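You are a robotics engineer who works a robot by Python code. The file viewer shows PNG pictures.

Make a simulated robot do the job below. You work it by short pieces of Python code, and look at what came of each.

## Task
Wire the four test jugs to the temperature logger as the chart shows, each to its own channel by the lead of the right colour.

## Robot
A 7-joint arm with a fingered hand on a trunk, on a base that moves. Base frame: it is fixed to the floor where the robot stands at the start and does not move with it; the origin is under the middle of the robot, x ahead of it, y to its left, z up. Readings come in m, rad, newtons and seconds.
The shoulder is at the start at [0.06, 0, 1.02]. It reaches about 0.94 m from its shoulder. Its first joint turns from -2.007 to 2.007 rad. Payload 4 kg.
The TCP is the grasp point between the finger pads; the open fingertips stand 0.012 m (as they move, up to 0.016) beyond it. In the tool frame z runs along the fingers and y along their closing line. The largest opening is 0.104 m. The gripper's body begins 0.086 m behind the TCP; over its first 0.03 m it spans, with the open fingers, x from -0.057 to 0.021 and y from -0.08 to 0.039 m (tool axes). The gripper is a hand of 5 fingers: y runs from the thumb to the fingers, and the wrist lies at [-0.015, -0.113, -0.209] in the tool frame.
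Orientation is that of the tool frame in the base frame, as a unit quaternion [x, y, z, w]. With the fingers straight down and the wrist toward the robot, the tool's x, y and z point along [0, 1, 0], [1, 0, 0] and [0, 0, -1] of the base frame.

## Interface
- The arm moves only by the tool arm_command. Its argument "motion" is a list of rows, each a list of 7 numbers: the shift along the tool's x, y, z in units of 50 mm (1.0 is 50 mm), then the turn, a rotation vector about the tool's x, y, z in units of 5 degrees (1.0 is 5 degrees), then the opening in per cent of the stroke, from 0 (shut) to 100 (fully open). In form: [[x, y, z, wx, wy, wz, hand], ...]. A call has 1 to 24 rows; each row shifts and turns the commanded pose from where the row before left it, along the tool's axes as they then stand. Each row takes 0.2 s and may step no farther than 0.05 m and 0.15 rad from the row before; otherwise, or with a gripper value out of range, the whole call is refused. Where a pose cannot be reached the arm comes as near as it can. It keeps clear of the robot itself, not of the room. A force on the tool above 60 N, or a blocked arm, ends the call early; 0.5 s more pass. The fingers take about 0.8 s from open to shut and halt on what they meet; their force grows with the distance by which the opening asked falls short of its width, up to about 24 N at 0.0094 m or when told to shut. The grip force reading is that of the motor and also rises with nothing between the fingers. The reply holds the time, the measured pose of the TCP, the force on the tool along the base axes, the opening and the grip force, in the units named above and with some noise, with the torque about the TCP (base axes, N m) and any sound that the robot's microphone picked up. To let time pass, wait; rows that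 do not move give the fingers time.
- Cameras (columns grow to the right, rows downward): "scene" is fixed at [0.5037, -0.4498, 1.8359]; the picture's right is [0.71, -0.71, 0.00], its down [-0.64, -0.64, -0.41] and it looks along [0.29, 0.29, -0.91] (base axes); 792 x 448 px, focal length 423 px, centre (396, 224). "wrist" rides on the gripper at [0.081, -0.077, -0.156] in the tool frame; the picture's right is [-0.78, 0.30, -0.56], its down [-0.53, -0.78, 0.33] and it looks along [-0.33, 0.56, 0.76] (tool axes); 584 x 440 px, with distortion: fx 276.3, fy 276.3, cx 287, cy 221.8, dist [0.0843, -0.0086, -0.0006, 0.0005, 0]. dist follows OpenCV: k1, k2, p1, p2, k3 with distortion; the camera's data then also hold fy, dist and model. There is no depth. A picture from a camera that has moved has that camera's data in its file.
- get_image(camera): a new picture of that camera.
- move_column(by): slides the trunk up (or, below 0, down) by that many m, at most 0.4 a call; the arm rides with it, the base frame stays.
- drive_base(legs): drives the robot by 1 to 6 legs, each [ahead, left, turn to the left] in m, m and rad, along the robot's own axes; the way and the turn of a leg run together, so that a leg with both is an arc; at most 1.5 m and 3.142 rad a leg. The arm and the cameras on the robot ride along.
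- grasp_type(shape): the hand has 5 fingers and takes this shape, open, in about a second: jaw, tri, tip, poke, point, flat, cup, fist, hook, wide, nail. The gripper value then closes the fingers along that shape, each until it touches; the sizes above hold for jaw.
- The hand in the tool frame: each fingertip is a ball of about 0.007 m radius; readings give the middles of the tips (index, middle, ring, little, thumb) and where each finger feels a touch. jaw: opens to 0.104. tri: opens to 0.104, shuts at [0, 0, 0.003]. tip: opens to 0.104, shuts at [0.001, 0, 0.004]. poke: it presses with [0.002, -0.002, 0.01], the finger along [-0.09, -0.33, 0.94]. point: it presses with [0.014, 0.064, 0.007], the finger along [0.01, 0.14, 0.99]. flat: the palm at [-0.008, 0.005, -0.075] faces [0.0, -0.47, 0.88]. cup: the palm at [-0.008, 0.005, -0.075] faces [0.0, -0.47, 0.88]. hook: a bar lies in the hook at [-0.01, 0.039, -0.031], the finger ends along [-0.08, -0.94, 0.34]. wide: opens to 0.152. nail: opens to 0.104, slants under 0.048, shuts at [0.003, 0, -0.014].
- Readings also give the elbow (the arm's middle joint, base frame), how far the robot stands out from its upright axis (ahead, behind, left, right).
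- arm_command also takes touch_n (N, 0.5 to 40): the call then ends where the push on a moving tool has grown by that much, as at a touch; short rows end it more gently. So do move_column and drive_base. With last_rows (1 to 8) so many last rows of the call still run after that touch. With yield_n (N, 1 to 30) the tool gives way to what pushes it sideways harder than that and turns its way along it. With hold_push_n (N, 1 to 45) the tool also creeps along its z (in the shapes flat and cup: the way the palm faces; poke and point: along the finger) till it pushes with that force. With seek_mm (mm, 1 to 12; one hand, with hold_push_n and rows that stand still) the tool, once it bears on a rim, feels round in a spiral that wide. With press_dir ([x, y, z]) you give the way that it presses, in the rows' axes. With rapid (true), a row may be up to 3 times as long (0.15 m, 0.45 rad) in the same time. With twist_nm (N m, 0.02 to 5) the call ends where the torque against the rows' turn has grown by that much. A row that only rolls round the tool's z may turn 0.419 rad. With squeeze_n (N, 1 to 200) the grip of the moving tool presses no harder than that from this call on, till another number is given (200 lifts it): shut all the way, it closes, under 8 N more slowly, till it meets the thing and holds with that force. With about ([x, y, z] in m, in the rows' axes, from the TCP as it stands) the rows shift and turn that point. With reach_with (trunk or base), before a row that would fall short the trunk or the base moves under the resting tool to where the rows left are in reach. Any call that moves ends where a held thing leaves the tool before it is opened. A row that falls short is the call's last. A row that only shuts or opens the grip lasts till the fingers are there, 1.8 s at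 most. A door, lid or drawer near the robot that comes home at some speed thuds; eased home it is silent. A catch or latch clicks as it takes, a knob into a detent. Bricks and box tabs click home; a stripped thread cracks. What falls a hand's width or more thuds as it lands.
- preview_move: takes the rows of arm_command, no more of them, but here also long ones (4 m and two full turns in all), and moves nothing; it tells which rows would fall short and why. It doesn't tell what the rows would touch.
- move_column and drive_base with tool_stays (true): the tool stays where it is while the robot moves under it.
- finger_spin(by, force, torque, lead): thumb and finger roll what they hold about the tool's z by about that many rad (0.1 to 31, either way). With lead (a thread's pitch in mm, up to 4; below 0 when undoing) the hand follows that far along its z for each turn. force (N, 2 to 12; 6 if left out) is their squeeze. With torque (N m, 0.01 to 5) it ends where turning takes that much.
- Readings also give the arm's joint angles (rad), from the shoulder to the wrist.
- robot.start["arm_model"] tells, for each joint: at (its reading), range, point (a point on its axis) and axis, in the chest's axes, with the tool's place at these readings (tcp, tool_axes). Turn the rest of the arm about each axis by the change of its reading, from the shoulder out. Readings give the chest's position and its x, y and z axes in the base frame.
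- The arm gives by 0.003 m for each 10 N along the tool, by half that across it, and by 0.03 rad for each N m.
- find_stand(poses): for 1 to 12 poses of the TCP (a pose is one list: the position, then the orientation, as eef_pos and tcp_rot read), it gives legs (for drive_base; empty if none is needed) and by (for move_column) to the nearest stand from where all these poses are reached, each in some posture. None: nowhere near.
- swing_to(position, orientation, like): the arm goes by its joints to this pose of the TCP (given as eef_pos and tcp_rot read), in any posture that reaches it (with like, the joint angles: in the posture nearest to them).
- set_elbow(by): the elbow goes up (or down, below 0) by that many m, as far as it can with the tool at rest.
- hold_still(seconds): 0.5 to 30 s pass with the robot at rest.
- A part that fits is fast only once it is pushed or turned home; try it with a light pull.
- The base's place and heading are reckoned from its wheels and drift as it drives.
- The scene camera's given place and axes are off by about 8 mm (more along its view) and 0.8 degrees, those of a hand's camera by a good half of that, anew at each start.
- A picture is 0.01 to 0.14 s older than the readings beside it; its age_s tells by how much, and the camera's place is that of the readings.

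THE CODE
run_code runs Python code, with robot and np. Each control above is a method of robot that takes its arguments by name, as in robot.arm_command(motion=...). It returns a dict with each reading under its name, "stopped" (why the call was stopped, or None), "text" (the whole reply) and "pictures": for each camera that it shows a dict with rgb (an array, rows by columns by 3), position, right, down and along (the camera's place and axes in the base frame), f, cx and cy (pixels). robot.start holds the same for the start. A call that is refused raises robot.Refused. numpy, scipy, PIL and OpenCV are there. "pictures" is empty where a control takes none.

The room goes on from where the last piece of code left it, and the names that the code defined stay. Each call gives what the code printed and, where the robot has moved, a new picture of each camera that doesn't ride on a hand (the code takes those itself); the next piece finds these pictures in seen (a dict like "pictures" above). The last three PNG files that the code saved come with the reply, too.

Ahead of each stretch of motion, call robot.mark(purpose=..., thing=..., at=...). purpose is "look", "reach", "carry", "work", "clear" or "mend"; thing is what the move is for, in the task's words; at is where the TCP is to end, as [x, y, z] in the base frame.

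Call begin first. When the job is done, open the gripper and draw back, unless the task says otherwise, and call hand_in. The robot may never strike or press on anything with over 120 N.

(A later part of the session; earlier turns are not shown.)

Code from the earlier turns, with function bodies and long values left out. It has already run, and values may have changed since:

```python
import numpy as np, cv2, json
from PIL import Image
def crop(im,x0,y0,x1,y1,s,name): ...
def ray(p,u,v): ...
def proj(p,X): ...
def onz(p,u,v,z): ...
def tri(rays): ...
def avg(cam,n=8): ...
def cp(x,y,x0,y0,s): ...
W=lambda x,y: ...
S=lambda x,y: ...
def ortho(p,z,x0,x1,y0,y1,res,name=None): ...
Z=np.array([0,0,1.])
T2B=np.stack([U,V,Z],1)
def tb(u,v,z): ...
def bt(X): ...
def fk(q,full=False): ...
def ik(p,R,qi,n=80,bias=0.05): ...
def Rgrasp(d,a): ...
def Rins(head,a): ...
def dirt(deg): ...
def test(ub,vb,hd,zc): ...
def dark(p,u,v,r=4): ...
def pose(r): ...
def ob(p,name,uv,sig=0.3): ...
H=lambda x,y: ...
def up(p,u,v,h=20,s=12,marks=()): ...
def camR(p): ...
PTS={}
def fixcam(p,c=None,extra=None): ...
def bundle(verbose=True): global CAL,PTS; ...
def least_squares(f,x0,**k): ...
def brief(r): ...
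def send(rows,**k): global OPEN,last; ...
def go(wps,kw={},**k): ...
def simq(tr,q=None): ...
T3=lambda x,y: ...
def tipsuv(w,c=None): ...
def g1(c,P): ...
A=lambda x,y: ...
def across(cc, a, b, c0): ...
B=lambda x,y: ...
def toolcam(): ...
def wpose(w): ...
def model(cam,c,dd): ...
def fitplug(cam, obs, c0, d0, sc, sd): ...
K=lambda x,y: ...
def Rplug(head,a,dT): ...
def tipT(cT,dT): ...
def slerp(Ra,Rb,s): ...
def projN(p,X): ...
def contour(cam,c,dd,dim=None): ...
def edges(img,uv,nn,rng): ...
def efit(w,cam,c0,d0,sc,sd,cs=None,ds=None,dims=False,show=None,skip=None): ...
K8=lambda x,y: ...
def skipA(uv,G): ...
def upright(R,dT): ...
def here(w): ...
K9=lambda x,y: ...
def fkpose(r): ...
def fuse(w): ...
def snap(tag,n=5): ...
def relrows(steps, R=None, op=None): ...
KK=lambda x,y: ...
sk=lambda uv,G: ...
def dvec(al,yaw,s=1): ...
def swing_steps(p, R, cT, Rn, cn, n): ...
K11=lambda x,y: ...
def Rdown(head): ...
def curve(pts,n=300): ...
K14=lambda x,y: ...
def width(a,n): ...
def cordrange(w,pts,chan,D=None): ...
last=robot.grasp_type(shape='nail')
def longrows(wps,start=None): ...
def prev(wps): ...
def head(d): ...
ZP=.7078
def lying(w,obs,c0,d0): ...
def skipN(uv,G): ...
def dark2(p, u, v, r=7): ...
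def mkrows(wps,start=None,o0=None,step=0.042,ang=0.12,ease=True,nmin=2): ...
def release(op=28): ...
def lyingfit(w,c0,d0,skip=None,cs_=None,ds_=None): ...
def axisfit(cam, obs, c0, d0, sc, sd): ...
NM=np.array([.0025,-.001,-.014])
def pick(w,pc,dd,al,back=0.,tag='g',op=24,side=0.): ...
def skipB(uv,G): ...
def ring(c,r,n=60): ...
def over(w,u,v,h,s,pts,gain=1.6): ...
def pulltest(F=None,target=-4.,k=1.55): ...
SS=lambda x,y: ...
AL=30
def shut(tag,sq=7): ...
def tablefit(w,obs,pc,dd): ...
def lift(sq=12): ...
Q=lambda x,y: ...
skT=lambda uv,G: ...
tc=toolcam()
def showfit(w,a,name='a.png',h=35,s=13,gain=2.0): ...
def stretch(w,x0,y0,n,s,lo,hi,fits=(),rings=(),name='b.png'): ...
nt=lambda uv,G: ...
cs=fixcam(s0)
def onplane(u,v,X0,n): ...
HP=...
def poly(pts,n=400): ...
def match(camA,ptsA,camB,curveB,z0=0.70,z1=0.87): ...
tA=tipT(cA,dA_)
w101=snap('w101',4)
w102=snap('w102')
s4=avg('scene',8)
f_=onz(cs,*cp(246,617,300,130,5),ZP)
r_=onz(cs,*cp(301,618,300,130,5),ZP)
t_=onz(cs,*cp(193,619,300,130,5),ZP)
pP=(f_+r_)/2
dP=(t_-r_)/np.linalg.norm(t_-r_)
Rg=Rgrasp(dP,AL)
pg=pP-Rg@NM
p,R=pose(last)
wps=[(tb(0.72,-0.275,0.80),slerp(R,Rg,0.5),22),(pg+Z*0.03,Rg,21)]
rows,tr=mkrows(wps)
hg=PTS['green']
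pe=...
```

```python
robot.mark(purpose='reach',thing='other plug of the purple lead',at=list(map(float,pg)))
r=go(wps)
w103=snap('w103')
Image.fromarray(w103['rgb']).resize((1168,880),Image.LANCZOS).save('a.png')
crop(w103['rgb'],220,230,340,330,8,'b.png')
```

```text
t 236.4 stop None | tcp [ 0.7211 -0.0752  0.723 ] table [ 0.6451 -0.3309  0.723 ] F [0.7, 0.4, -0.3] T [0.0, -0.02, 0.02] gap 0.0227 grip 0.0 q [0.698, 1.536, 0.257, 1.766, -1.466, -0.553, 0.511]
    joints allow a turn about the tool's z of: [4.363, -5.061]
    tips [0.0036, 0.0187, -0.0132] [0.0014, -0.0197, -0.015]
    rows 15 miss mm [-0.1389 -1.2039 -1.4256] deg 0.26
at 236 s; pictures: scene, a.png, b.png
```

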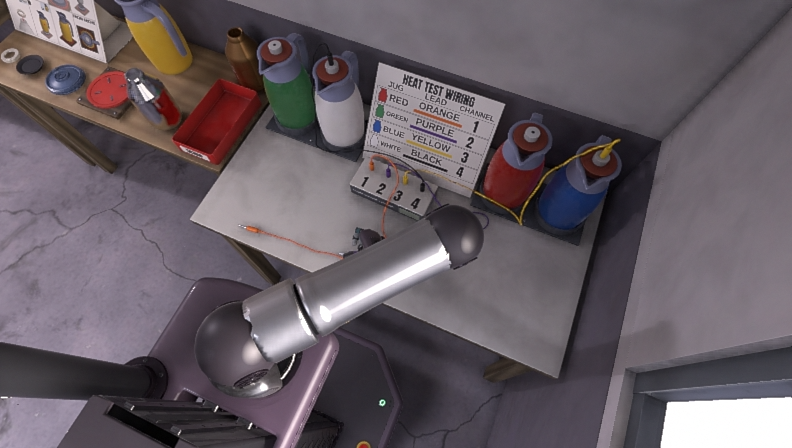

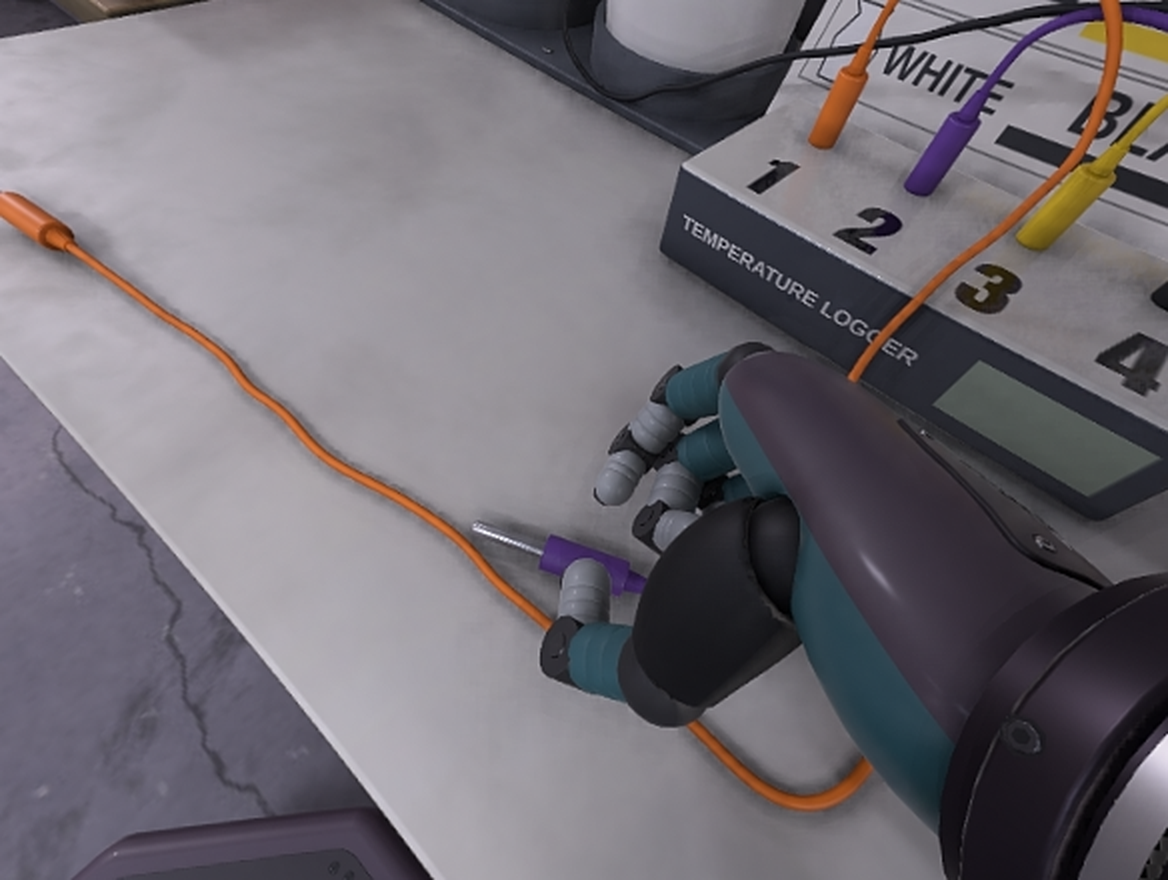

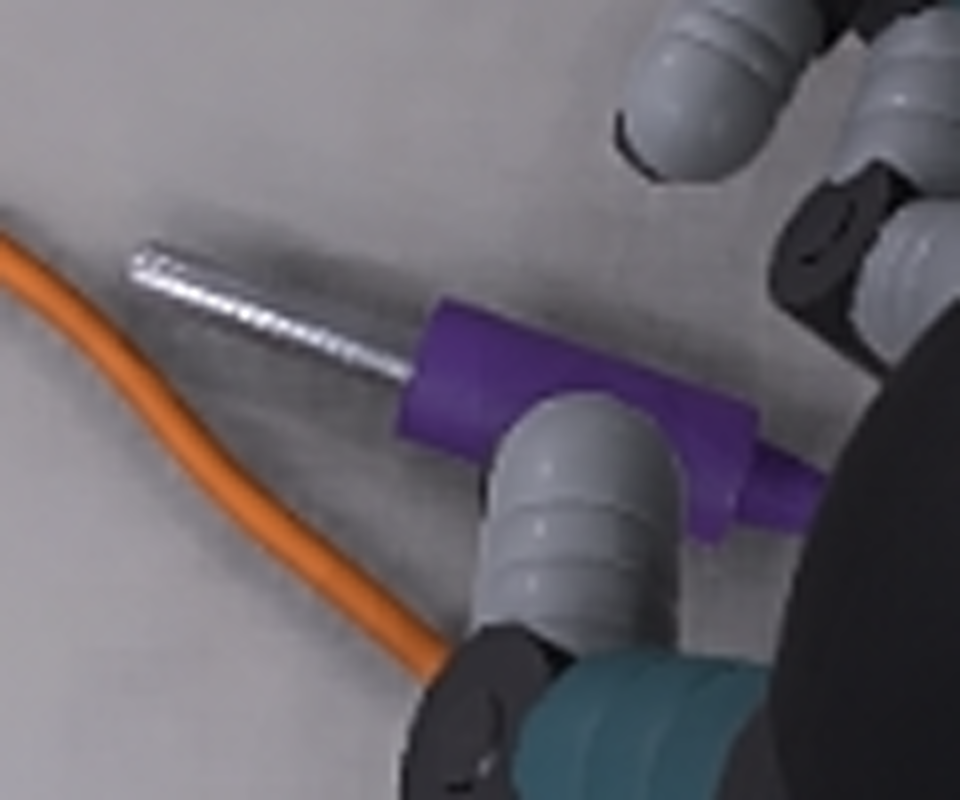

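```python
pP2,dP2=lying(w103,{'ft':cp(443,296,220,230,8),'fb':cp(396,434,220,230,8),'rt':cp(762,408,220,230,8),'rb':cp(722,547,220,230,8),'tip':cp(125,262,220,230,8)},pP,dP)
wc=fixcam(w103)
for q in [(430/8+220,662/8+230),(346,362)]:
    X=onz(wc,q[0],q[1],0.703); print('cord lateral',(X-pP2)@np.cross(dP2,Z),'axial',(X-pP2)@dP2)
w104,pg=pick(w103,pP2,dP2,AL,back=0.002,tag='w104',op=21)
p,R=wpose(w104)
tips=[bt(p+R@np.array(last['fingertips'][i])) for i in (0,4)]; print(tips)
if last['stopped'] and max(t[2] for t in tips)<0.7105:
    w105=shut('w105')
else: w105=w104
crop(w105['rgb'],220,215,340,335,8,'b.png')
```

```text
res px [ 0.1 -0.3 -0.1  0.1  0.3 -0.4 -0.3  0.4  0.   0.1]
  at [ 0.6451 -0.3335  0.7078] head 113.74578557658667
cord lateral -0.024449061525007122 axial 0.005557865014304715
cord lateral -0.037900609382626155 axial -0.049985660131465305
t 237.3 stop None | tcp [ 0.7231 -0.0756  0.7024] table [ 0.6468 -0.332   0.7024] F [0.9, -1.3, 1.1] T [0.0, 0.03, 0.02] gap 0.0227 grip 0.1 q [0.691, 1.593, 0.25, 1.709, -1.464, -0.562, 0.51]
    joints allow a turn about the tool's z of: [4.363, -5.061]
    tips [0.0036, 0.0187, -0.0132] [0.0014, -0.0197, -0.015]
t 238.7 stop stopped in row 5: the force on the tool changed by as much as was asked; the commanded pose now lies on the row's line, as far along as the tool got | tcp [ 0.7223 -0.0748  0.6952] table [ 0.6464 -0.3309  0.6952] F [0.5, -0.4, -0.1] T [-0.01, 0.03, -0.01] gap 0.0228 grip 0.1 q [0.684, 1.609, 0.244, 1.688, -1.468, -0.564, 0.517]
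    joints allow a turn about the tool's z of: [4.363, -5.061]
    stopped in row 5: the force on the tool changed by as much as was asked; the commanded pose now lies on the row's line, as far along as the tool got
    tips [0.0036, 0.0187, -0.0132] [0.0024, -0.0191, -0.0147]
[array([ 0.6654, -0.3265,  0.7085]), array([ 0.6315, -0.3434,  0.709 ])]
t 241.4 stop None | tcp [ 0.722  -0.0749  0.6952] table [ 0.6461 -0.3309  0.6952] F [0.1, -1.8, 2.4] T [0.0, -0.03, 0.0] gap 0.0056 grip 6.5 q [0.684, 1.609, 0.244, 1.688, -1.468, -0.564, 0.517]
    mean force: [-0.27, -0.79, 2.74]
    touch: [[0.0029, 0.0063, -0.0106], -, -, -, [0.0039, -0.0086, -0.0126]]
    joints allow a turn about the tool's z of: [4.363, -5.061]
    tips [0.0033, 0.0088, -0.0119] [0.0038, -0.0144, -0.0151]
    ball heights [np.float64(0.0063), np.float64(0.0093)]
at 241 s; pictures: scene, b.png
```

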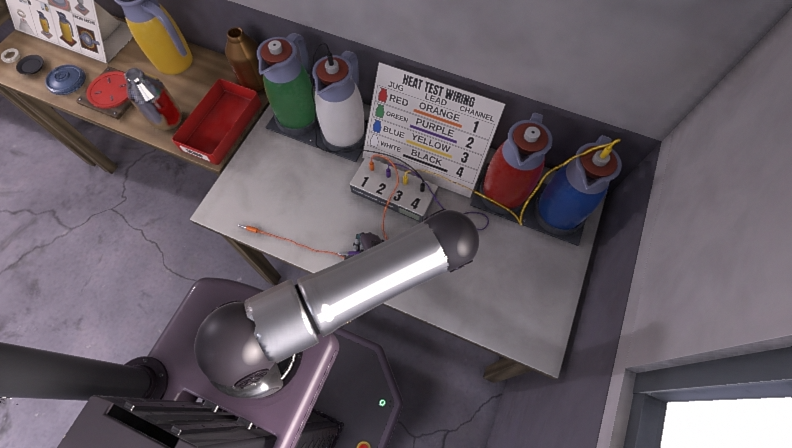

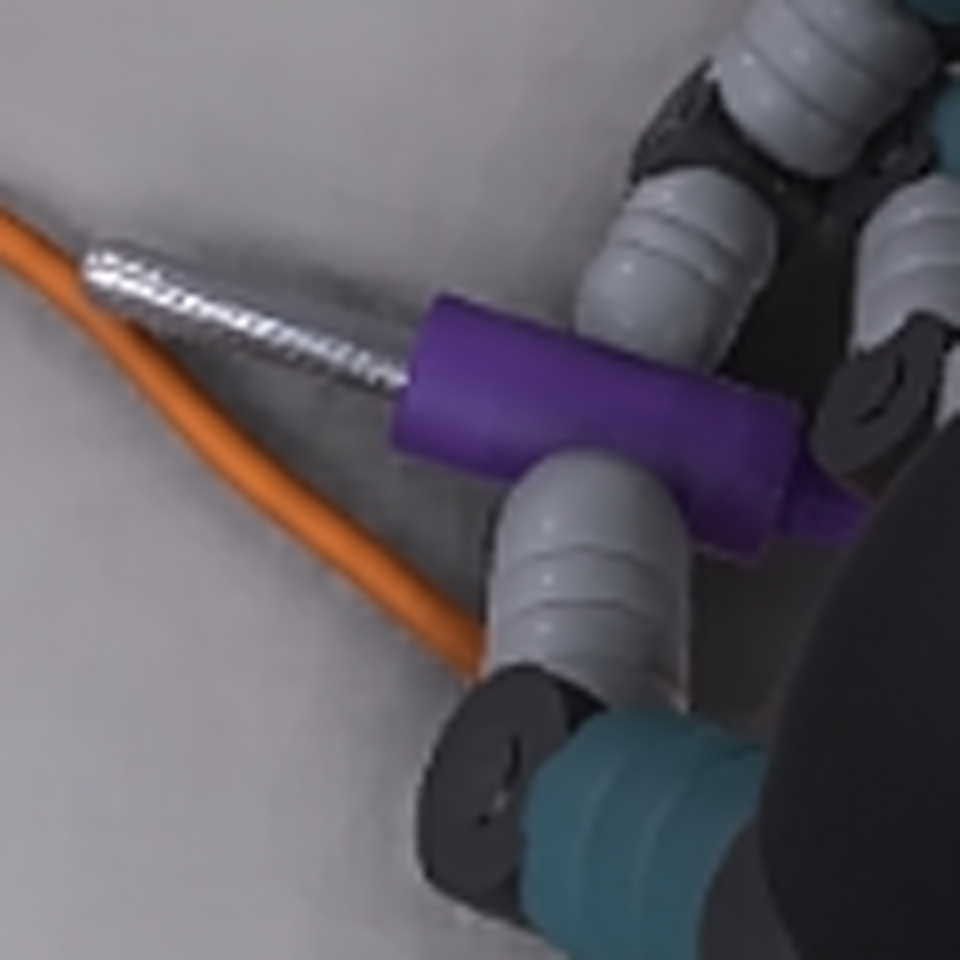

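```python
oP={'ft':cp(440,291,220,215,8),'fb':cp(390,447,220,215,8),'rt':cp(801,405,220,215,8),'rb':cp(758,562,220,215,8),'tip':cp(80,267,220,215,8)}
c0,d0=tablefit(w105,oP,pP2,dP2)
HG=-5
Ri=Rins(HG,27)
robot.mark(purpose='carry',thing='purple plug to the green jug',at=list(map(float,hg+Z*0.012-Ri@tipT(c0,d0))))
sq=lift(12); print(sq)
w106=snap('w106')
a106=efit(w106,tc,c0,d0,np.eye(3)/.001,np.eye(3)/.1,skip=skipN)
showfit(w106,a106,h=55,s=8,gain=1.5)
cT,dT=a106[0],a106[1]; tT=tipT(cT,dT)
p,R=pose(last)
wps=[(tb(0.665,-0.335,0.86),slerp(R,Ri,0.2),0),(tb(0.72,-0.29,1.03),slerp(R,Ri,0.6),0),(tb(0.80,-0.18,1.11),slerp(R,Ri,0.9),0)]
if last['grip_force']>4 and prev(wps+[(hg+Z*.02-Ri@tT,Ri,0),(hg-Z*.04-Ri@tT,Ri,0)]):
    r=go(wps,kw=dict(squeeze_n=sq))
    w107=snap('w107')
    Image.fromarray(w107['rgb']).resize((1168,880),Image.LANCZOS).save('b.png')
    s5=avg('scene',6); crop(s5['rgb'],240,20,540,290,4,'c.png')
```

```text
res px [-0.1 -0.1 -0.1  0.2  0.3 -0.4 -0.   0.3 -0.1 -0.1]
  in hand [ 0.0047 -0.0021 -0.0115] [ 0.8656 -0.0225  0.5003]
t 242.5 stop None | tcp [ 0.7214 -0.0737  0.7216] table [ 0.6459 -0.3296  0.7216] F [0.5, -0.4, -0.1] T [-0.03, -0.03, -0.02] gap 0.0041 grip 11.9 q [0.688, 1.534, 0.255, 1.766, -1.443, -0.555, 0.508]
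    touch: [[0.0037, 0.0044, -0.0109], -, -, -, [0.0029, -0.0094, -0.012]]
    joints allow a turn about the tool's z of: [4.363, -5.061]
    tips [0.003, 0.0082, -0.0116] [0.0021, -0.0142, -0.0146]
12
  c [ 0.0036 -0.0021 -0.0095] d [0.8881 0.0047 0.4596] alpha 27.4 yaw 0.3 sd [0.0002 0.0003 0.0006 0.0108 0.0061 0.0116] dim  {np.str_('bodyb'): 0.11, np.str_('bodyt'): 0.08, np.str_('front'): 0.08, np.str_('pinb'): 0.05, np.str_('pint'): 0.11, np.str_('rear'): 0.68, np.str_('tip'): -0.05}
every row is in reach
t 246.6 stop None | tcp [0.8143 0.1204 1.1107] table [ 0.8027 -0.1822  1.1107] F [-0.1, -1.2, 0.4] T [0.03, 0.0, -0.01] gap 0.0041 grip 11.6 q [-0.026, 0.452, 0.269, 2.168, -0.419, -0.604, -0.99]
    touch: [[0.0019, 0.0036, -0.0093], -, -, -, [0.0013, -0.009, -0.012]]
    joints allow a turn about the tool's z of: [6.283, -0.524]
    tips [0.003, 0.0082, -0.0116] [0.0, -0.0129, -0.0159]
    rows 15 miss mm [ 3.3485 -1.0814  0.7   ] deg 0.28
at 247 s; pictures: scene, a.png, b.png, c.png
```

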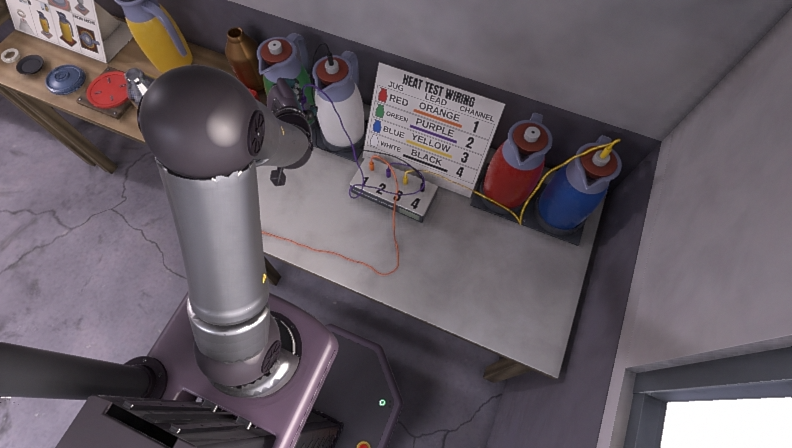

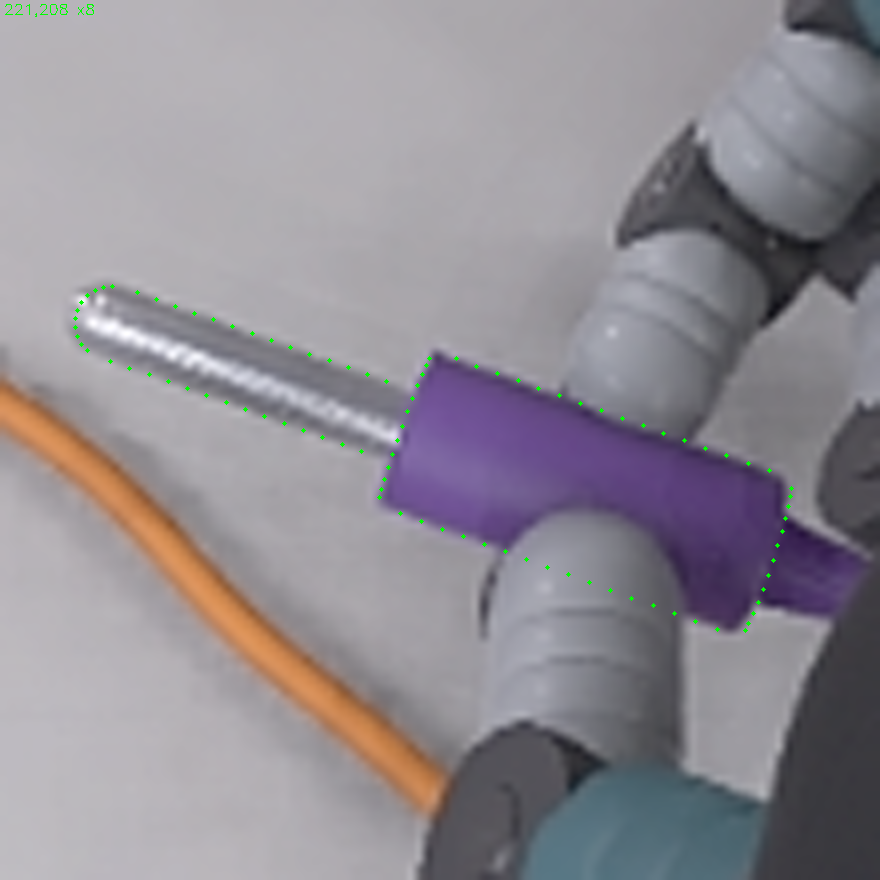

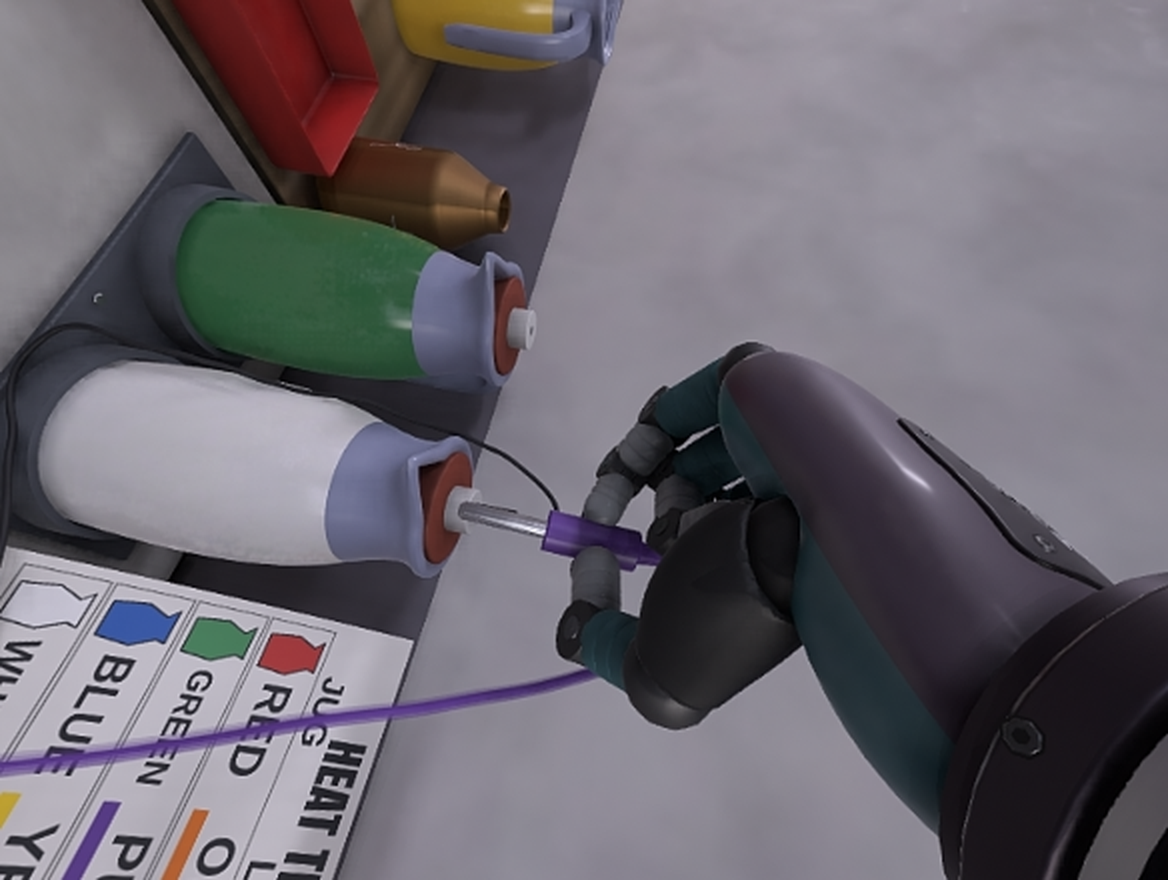

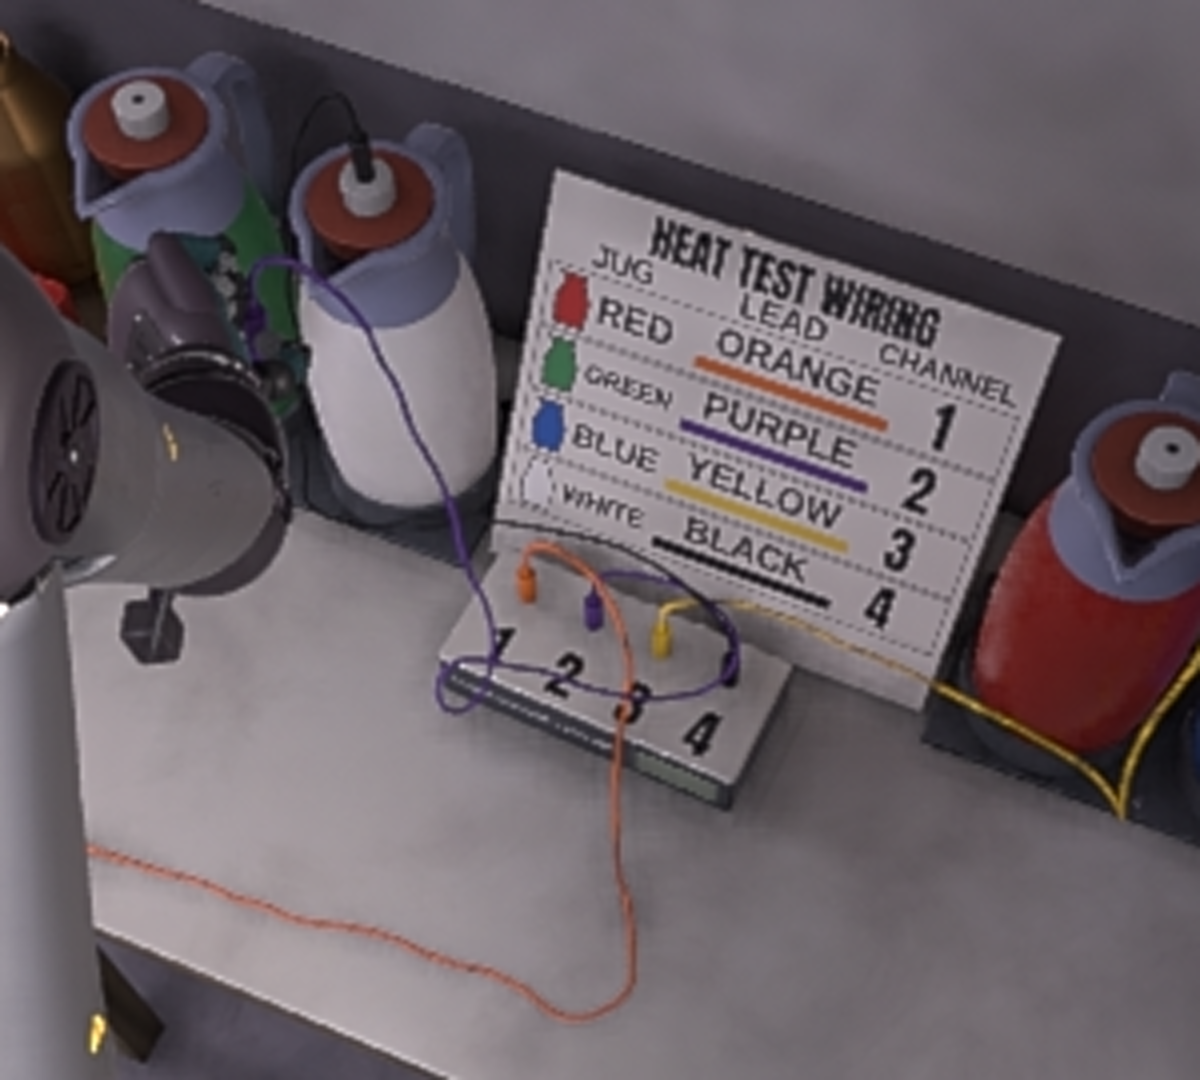

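```python
a107=efit(w107,tc,cT,dT,np.eye(3)/.001,np.eye(3)/.1,skip=skipN)
Ri=Rins(-8,27)
p,R=pose(last)
wps=[(tb(0.865,-0.075,1.125),slerp(R,Ri,0.7),0),(tb(0.93,0.01,1.115),Ri,0)]
if prev(wps+[(hg+Z*.02-Ri@tT,Ri,0),(hg-Z*.04-Ri@tT,Ri,0)]):
    rows,tr=mkrows(wps,step=0.025)
    r=send(rows)
    w108=snap('w108')
    Image.fromarray(w108['rgb']).resize((1168,880),Image.LANCZOS).save('b.png')
    s5=avg('scene',6); crop(s5['rgb'],220,0,460,230,5,'c.png')
```

```text
c [ 0.0024 -0.0012 -0.0095] d [ 0.9126 -0.0722  0.4025] alpha 23.8 yaw -4.1 sd [0.0002 0.0003 0.0005 0.0108 0.0064 0.0117] dim  {np.str_('bodyb'): 0.04, np.str_('bodyt'): 0.1, np.str_('front'): 0.13, np.str_('pinb'): 0.27, np.str_('pint'): -0.01, np.str_('rear'): 0.18, np.str_('tip'): -0.0}
every row is in reach
t 249.6 stop None | tcp [0.8608 0.3465 1.1142] table [0.9278 0.0118 1.1142] F [-0.5, -0.8, -0.5] T [0.0, 0.0, 0.02] gap 0.0039 grip 12.3 q [-0.552, 0.815, 0.047, 1.485, 0.131, -0.358, -1.419]
    touch: [[0.0015, 0.0045, -0.0093], -, -, -, [0.0011, -0.0091, -0.0119]]
    joints allow a turn about the tool's z of: [6.283, -2.793]
    tips [0.0033, 0.0081, -0.0127] [-0.0003, -0.0136, -0.0147]
at 251 s; pictures: scene, b.png, c.png
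```

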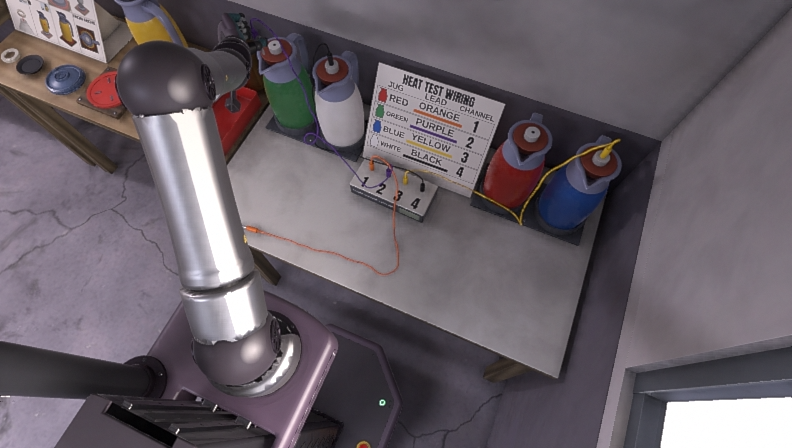

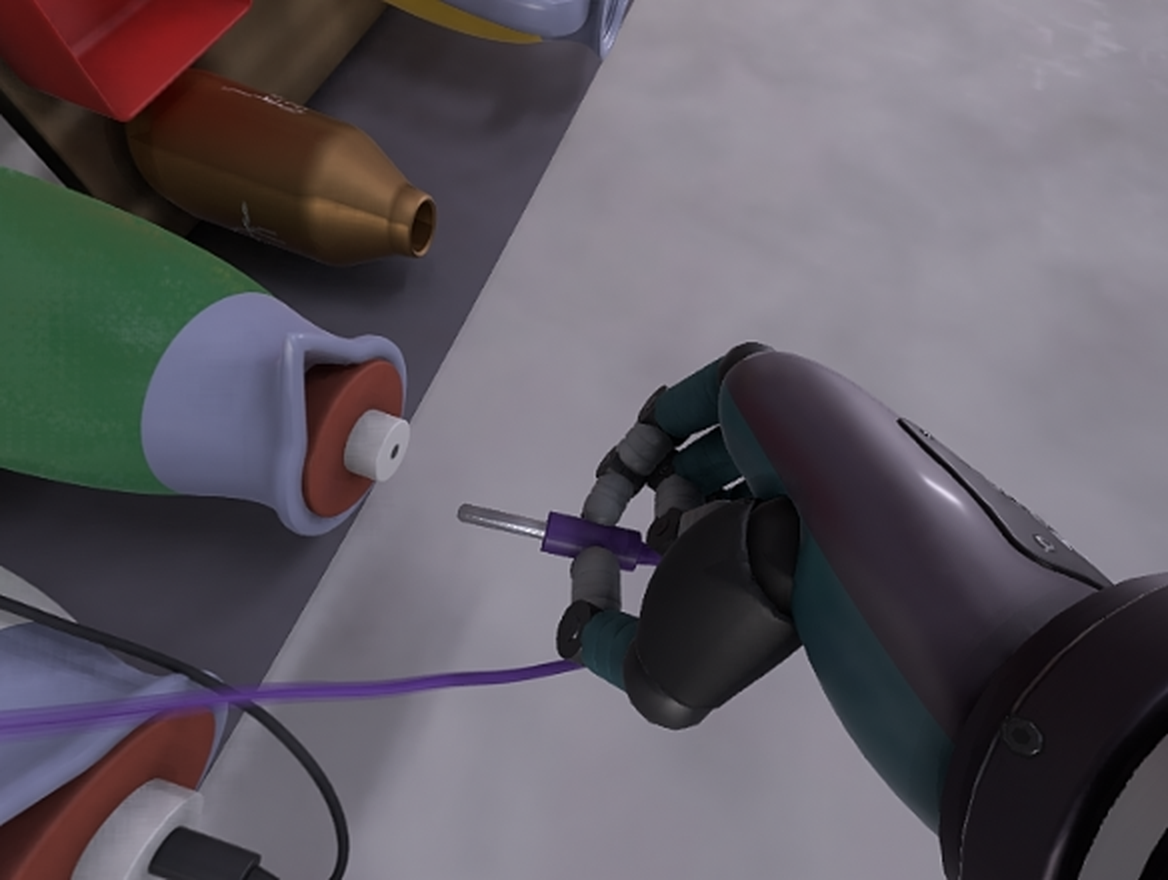

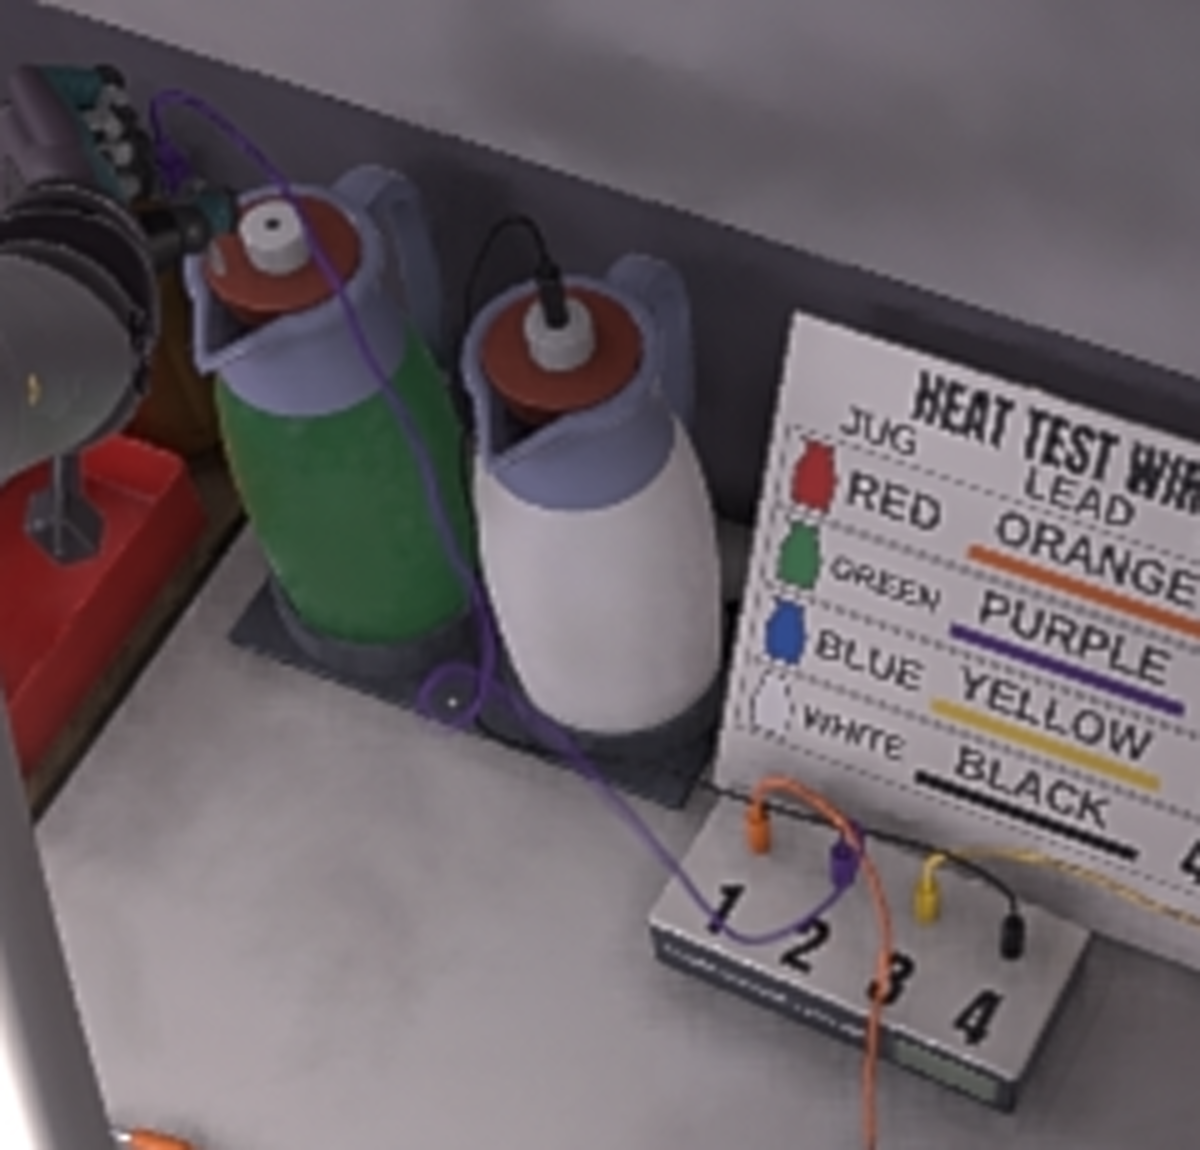

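```python
w109=snap('w109',6)
wc=fixcam(w109); q=dark2(w109,197.3,225.3,r=5); print(q,proj(wc,hg))
o_,d_=ray(wc,*q); print('hole by ray',bt(o_+((hg-o_)@d_)*d_),bt(hg))
a109=efit(w109,tc,a107[0],a107[1],np.eye(3)/.0008,np.eye(3)/.1,skip=skipN)
showfit(w109,a109,h=55,s=8,gain=1.5)
p,R=wpose(w109)
print('tip',bt(p+R@tipT(a109[0],a109[1])),'dir',T2B.T@R@a109[1])
```

```text
(np.float64(197.2044151376147), np.float64(225.47878440366972)) [196.5955 224.9964]
hole by ray [1.0056 0.0469 1.0088] [1.0053 0.047  1.0081]
  c [ 0.0015 -0.0011 -0.0082] d [ 0.8701 -0.0731  0.4874] alpha 29.3 yaw -4.2 sd [0.0002 0.0003 0.0005 0.0098 0.0056 0.012 ] dim  {np.str_('bodyb'): 0.06, np.str_('bodyt'): -0.01, np.str_('front'): 0.08, np.str_('pinb'): 0.17, np.str_('pint'): 0.31, np.str_('rear'): 0.34, np.str_('tip'): 0.23}
tip [0.9204 0.0079 1.0711] dir [ 0.0253 -0.0851 -0.996 ]
at 252 s; pictures: a.png
```

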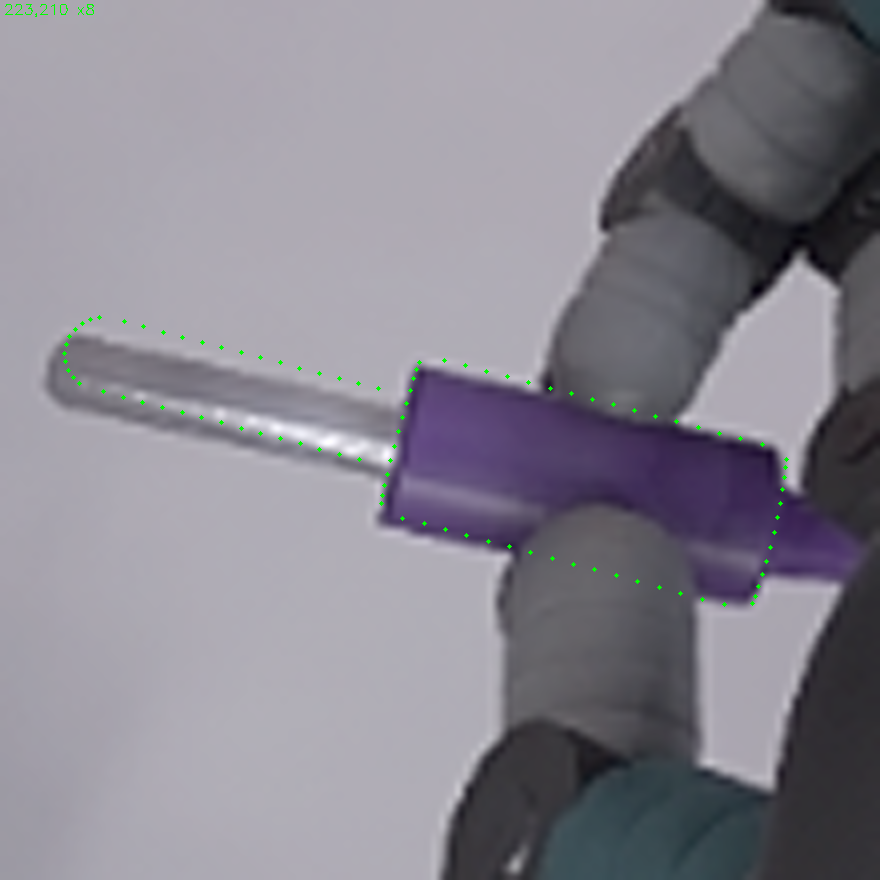

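```python
oP={k_:cp(*v_,223,210,8) for k_,v_ in dict(ft=(416,363),fb=(380,523),rt=(778,449),rb=(748,606),tip=(46,368)).items()}
cpri=np.array([0.003,-0.002,-0.0098])
c0,d0=fitplug(tc,oP,cpri,a107[1],np.eye(3)/.001,np.eye(3)/.15)
print(c0,d0,np.degrees(np.arctan2(d0[2],d0[0])))
a109=efit(w109,tc,cpri,a107[1],np.eye(3)/.001,np.eye(3)/.15,cs=c0,ds=d0,skip=skipN)
showfit(w109,a109,h=55,s=8,gain=1.5)
for c_,d_ in ((c0,d0),(a109[0],a109[1])): print('tip',bt(p+R@tipT(c_,d_)),'dir',T2B.T@R@d_,'cen',bt(p+R@c_))
```

```text
res px [-0.   0.  -0.1  0.3  0.2 -0.4 -0.   0.2 -0.1 -0.2]
[ 0.0022 -0.0022 -0.0096] [ 0.8977 -0.1522  0.4135] 24.730923561118317
  c [ 0.0021 -0.002  -0.0089] d [ 0.8902 -0.1391  0.4337] alpha 26.0 yaw -8.0 sd [0.0002 0.0002 0.0005 0.0097 0.005  0.0106] dim  {np.str_('bodyb'): -0.05, np.str_('bodyt'): -0.0, np.str_('front'): 0.01, np.str_('pinb'): 0.1, np.str_('pint'): 0.1, np.str_('rear'): 0.25, np.str_('tip'): -0.11}
tip [0.9147 0.0039 1.0716] dir [-0.0633 -0.1525 -0.9863] cen [0.9176 0.0109 1.117 ]
tip [0.9164 0.0045 1.0712] dir [-0.0403 -0.1426 -0.989 ] cen [0.9182 0.011  1.1167]
at 252 s; pictures: a.png
```

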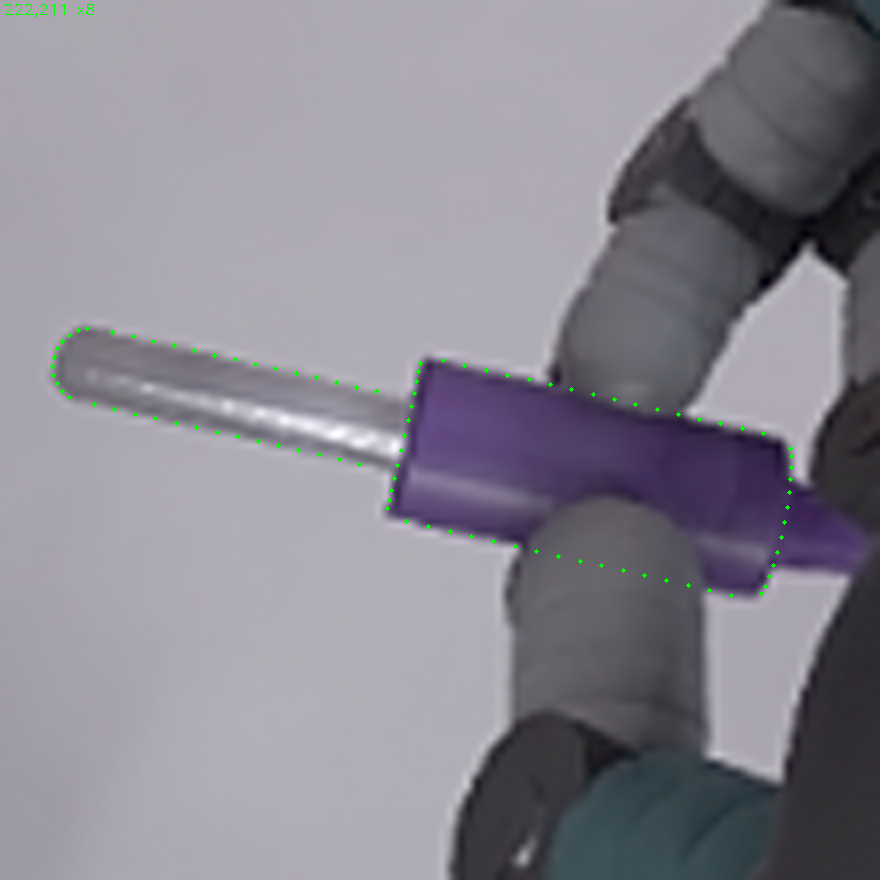

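```python
cT,dT=a109[0],a109[1]; tT=tipT(cT,dT)
hg=tb(1.0055,0.047,1.0083)
Rn=upright(R,dT)
t0=p+R@tT; t1=hg+Z*0.009
wps=[(t0*.35+t1*.65+Z*.006-slerp(R,Rn,.7)@tT,slerp(R,Rn,.7),0),(t1-Rn@tT,Rn,0)]
if prev(wps+[(hg-Z*.042-Rn@tT,Rn,0)]):
    rows,tr=mkrows(wps,start=(p,R),step=0.02)
    r=send(rows+[[0,0,0,0,0,0,0]]*2)
    w110=snap('w110',6)
    Image.fromarray(w110['rgb']).resize((1168,880),Image.LANCZOS).save('a.png')
    crop(w110['rgb'],195,205,335,305,7,'b.png')
    s6=avg('scene',12); crop(s6['rgb'],250,10,300,70,16,'c.png')
```

```text
every row is in reach
t 254.0 stop None | tcp [0.9284 0.4114 1.0606] table [1.0143 0.0478 1.0606] F [0.2, -0.2, -0.8] T [0.02, 0.02, 0.0] gap 0.0039 grip 12.2 q [-0.435, 1.154, 0.194, 1.075, -0.073, -0.382, -1.293]
    mean force: [0.06, 0.31, -0.03]
    touch: [[0.0007, 0.0036, -0.009], -, -, -, [0.0009, -0.0085, -0.012]]
    joints allow a turn about the tool's z of: [1.92, -1.396]
    tips [0.0033, 0.0081, -0.0127] [-0.0003, -0.0136, -0.0147]
at 254 s; pictures: scene, a.png, b.png, c.png
```

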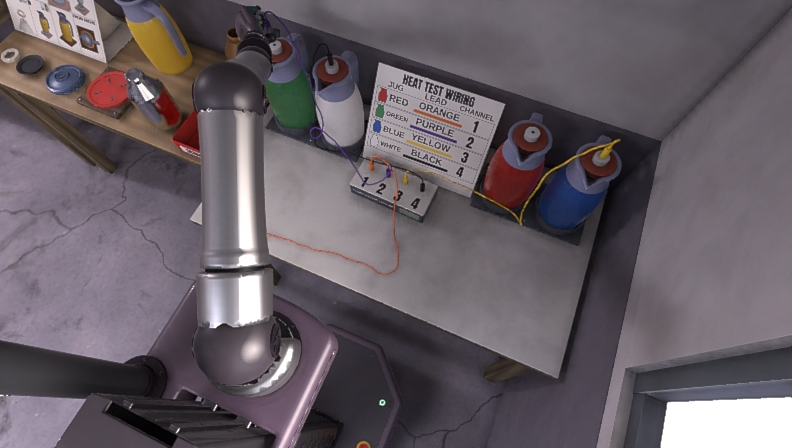

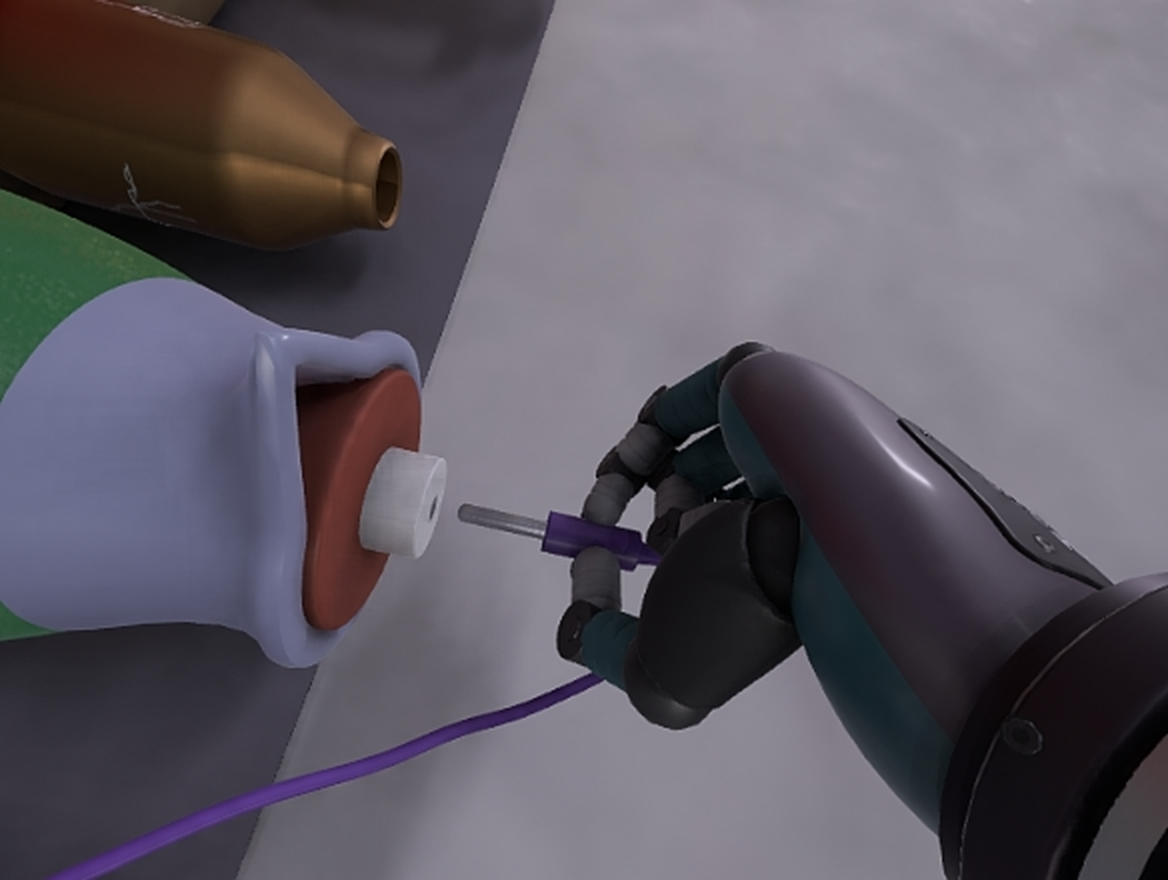

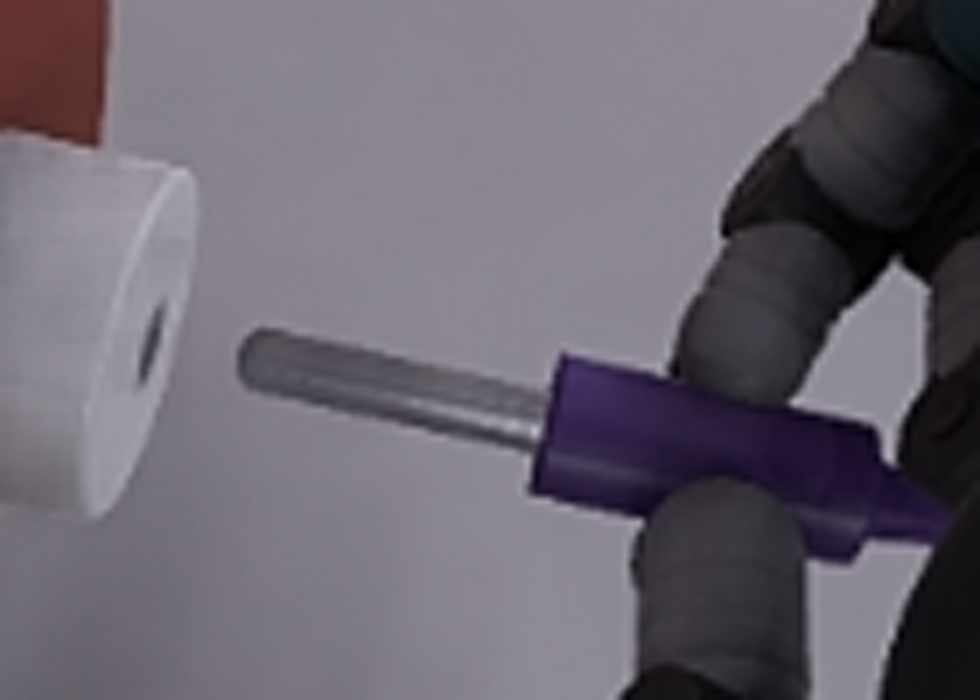

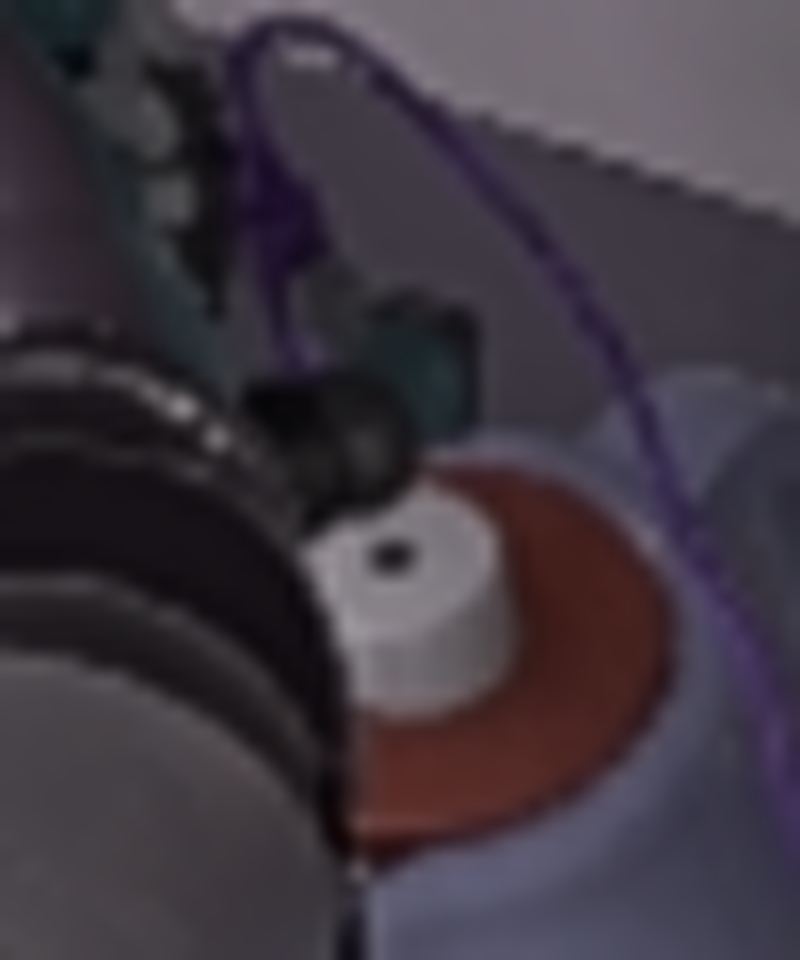

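```python
p,R=wpose(w110); wc=fixcam(w110)
oP={k_:cp(*v_,195,205,7) for k_,v_ in dict(ft=(561,351),fb=(529,492),rt=(880,428),rb=(853,565),tip=(237,355)).items()}
c0,d0=fitplug(tc,oP,cpri,dT,np.eye(3)/.001,np.eye(3)/.15)
a110=efit(w110,tc,cpri,dT,np.eye(3)/.001,np.eye(3)/.15,cs=c0,ds=d0,skip=skipN)
for c_,d_ in ((c0,d0),(a110[0],a110[1]),(cT,dT)): print('tip',bt(p+R@tipT(c_,d_)),'dir',T2B.T@R@d_,'cen',bt(p+R@c_))
q=cp(153,343,195,205,7); o_,d_=ray(wc,*q); print('hole by ray',bt(o_+((hg-o_)@d_)*d_),bt(hg),'cam',bt(o_))
# scene check
def sover(s,x0,y0,n,k,pts,name):
    im=cv2.resize(np.clip(255*(s['rgb'][y0:y0+n,x0:x0+n]/255.)**0.7,0,255).astype(np.uint8),None,fx=k,fy=k,interpolation=cv2.INTER_CUBIC)
    for q in projN(cs,np.array(pts)): cv2.circle(im,(int((q[0]-x0+.5)*k),int((q[1]-y0+.5)*k)),3,(0,255,0),-1)
    Image.fromarray(im).save(name)
c_,d_=a110[0],a110[1]
sover(s6,258,16,36,24,[hg]+[p+R@(c_+d_*s) for s in (-0.028,-0.016,0,0.016,0.03,0.046)],'c.png')
showfit(w110,a110,h=55,s=8,gain=1.5)
```

```text
res px [-0.   0.1 -0.1  0.2  0.  -0.5 -0.1  0.2  0.1 -0.2]
  c [ 0.0021 -0.002  -0.009 ] d [ 0.8895 -0.1372  0.4359] alpha 26.1 yaw -7.9 sd [0.0002 0.0002 0.0005 0.0097 0.0049 0.0104] dim  {np.str_('bodyb'): -0.0, np.str_('bodyt'): -0.0, np.str_('front'): 0.01, np.str_('pinb'): 0.06, np.str_('pint'): 0.08, np.str_('rear'): 0.2, np.str_('tip'): -0.02}
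tip [1.0036 0.0475 1.0171] dir [-0.0104 -0.0001 -0.9999] cen [1.0041 0.0475 1.0631]
tip [1.0051 0.0479 1.0169] dir [ 0.0021  0.0057 -1.    ] cen [1.005  0.0476 1.0629]
tip [1.0051 0.0478 1.0168] dir [-0.0005  0.0041 -1.    ] cen [1.0051 0.0476 1.0628]
hole by ray [1.0055 0.0473 1.0089] [1.0055 0.047  1.0083] cam [ 0.823  -0.0073  1.0421]
at 254 s; pictures: c.png, a.png
```

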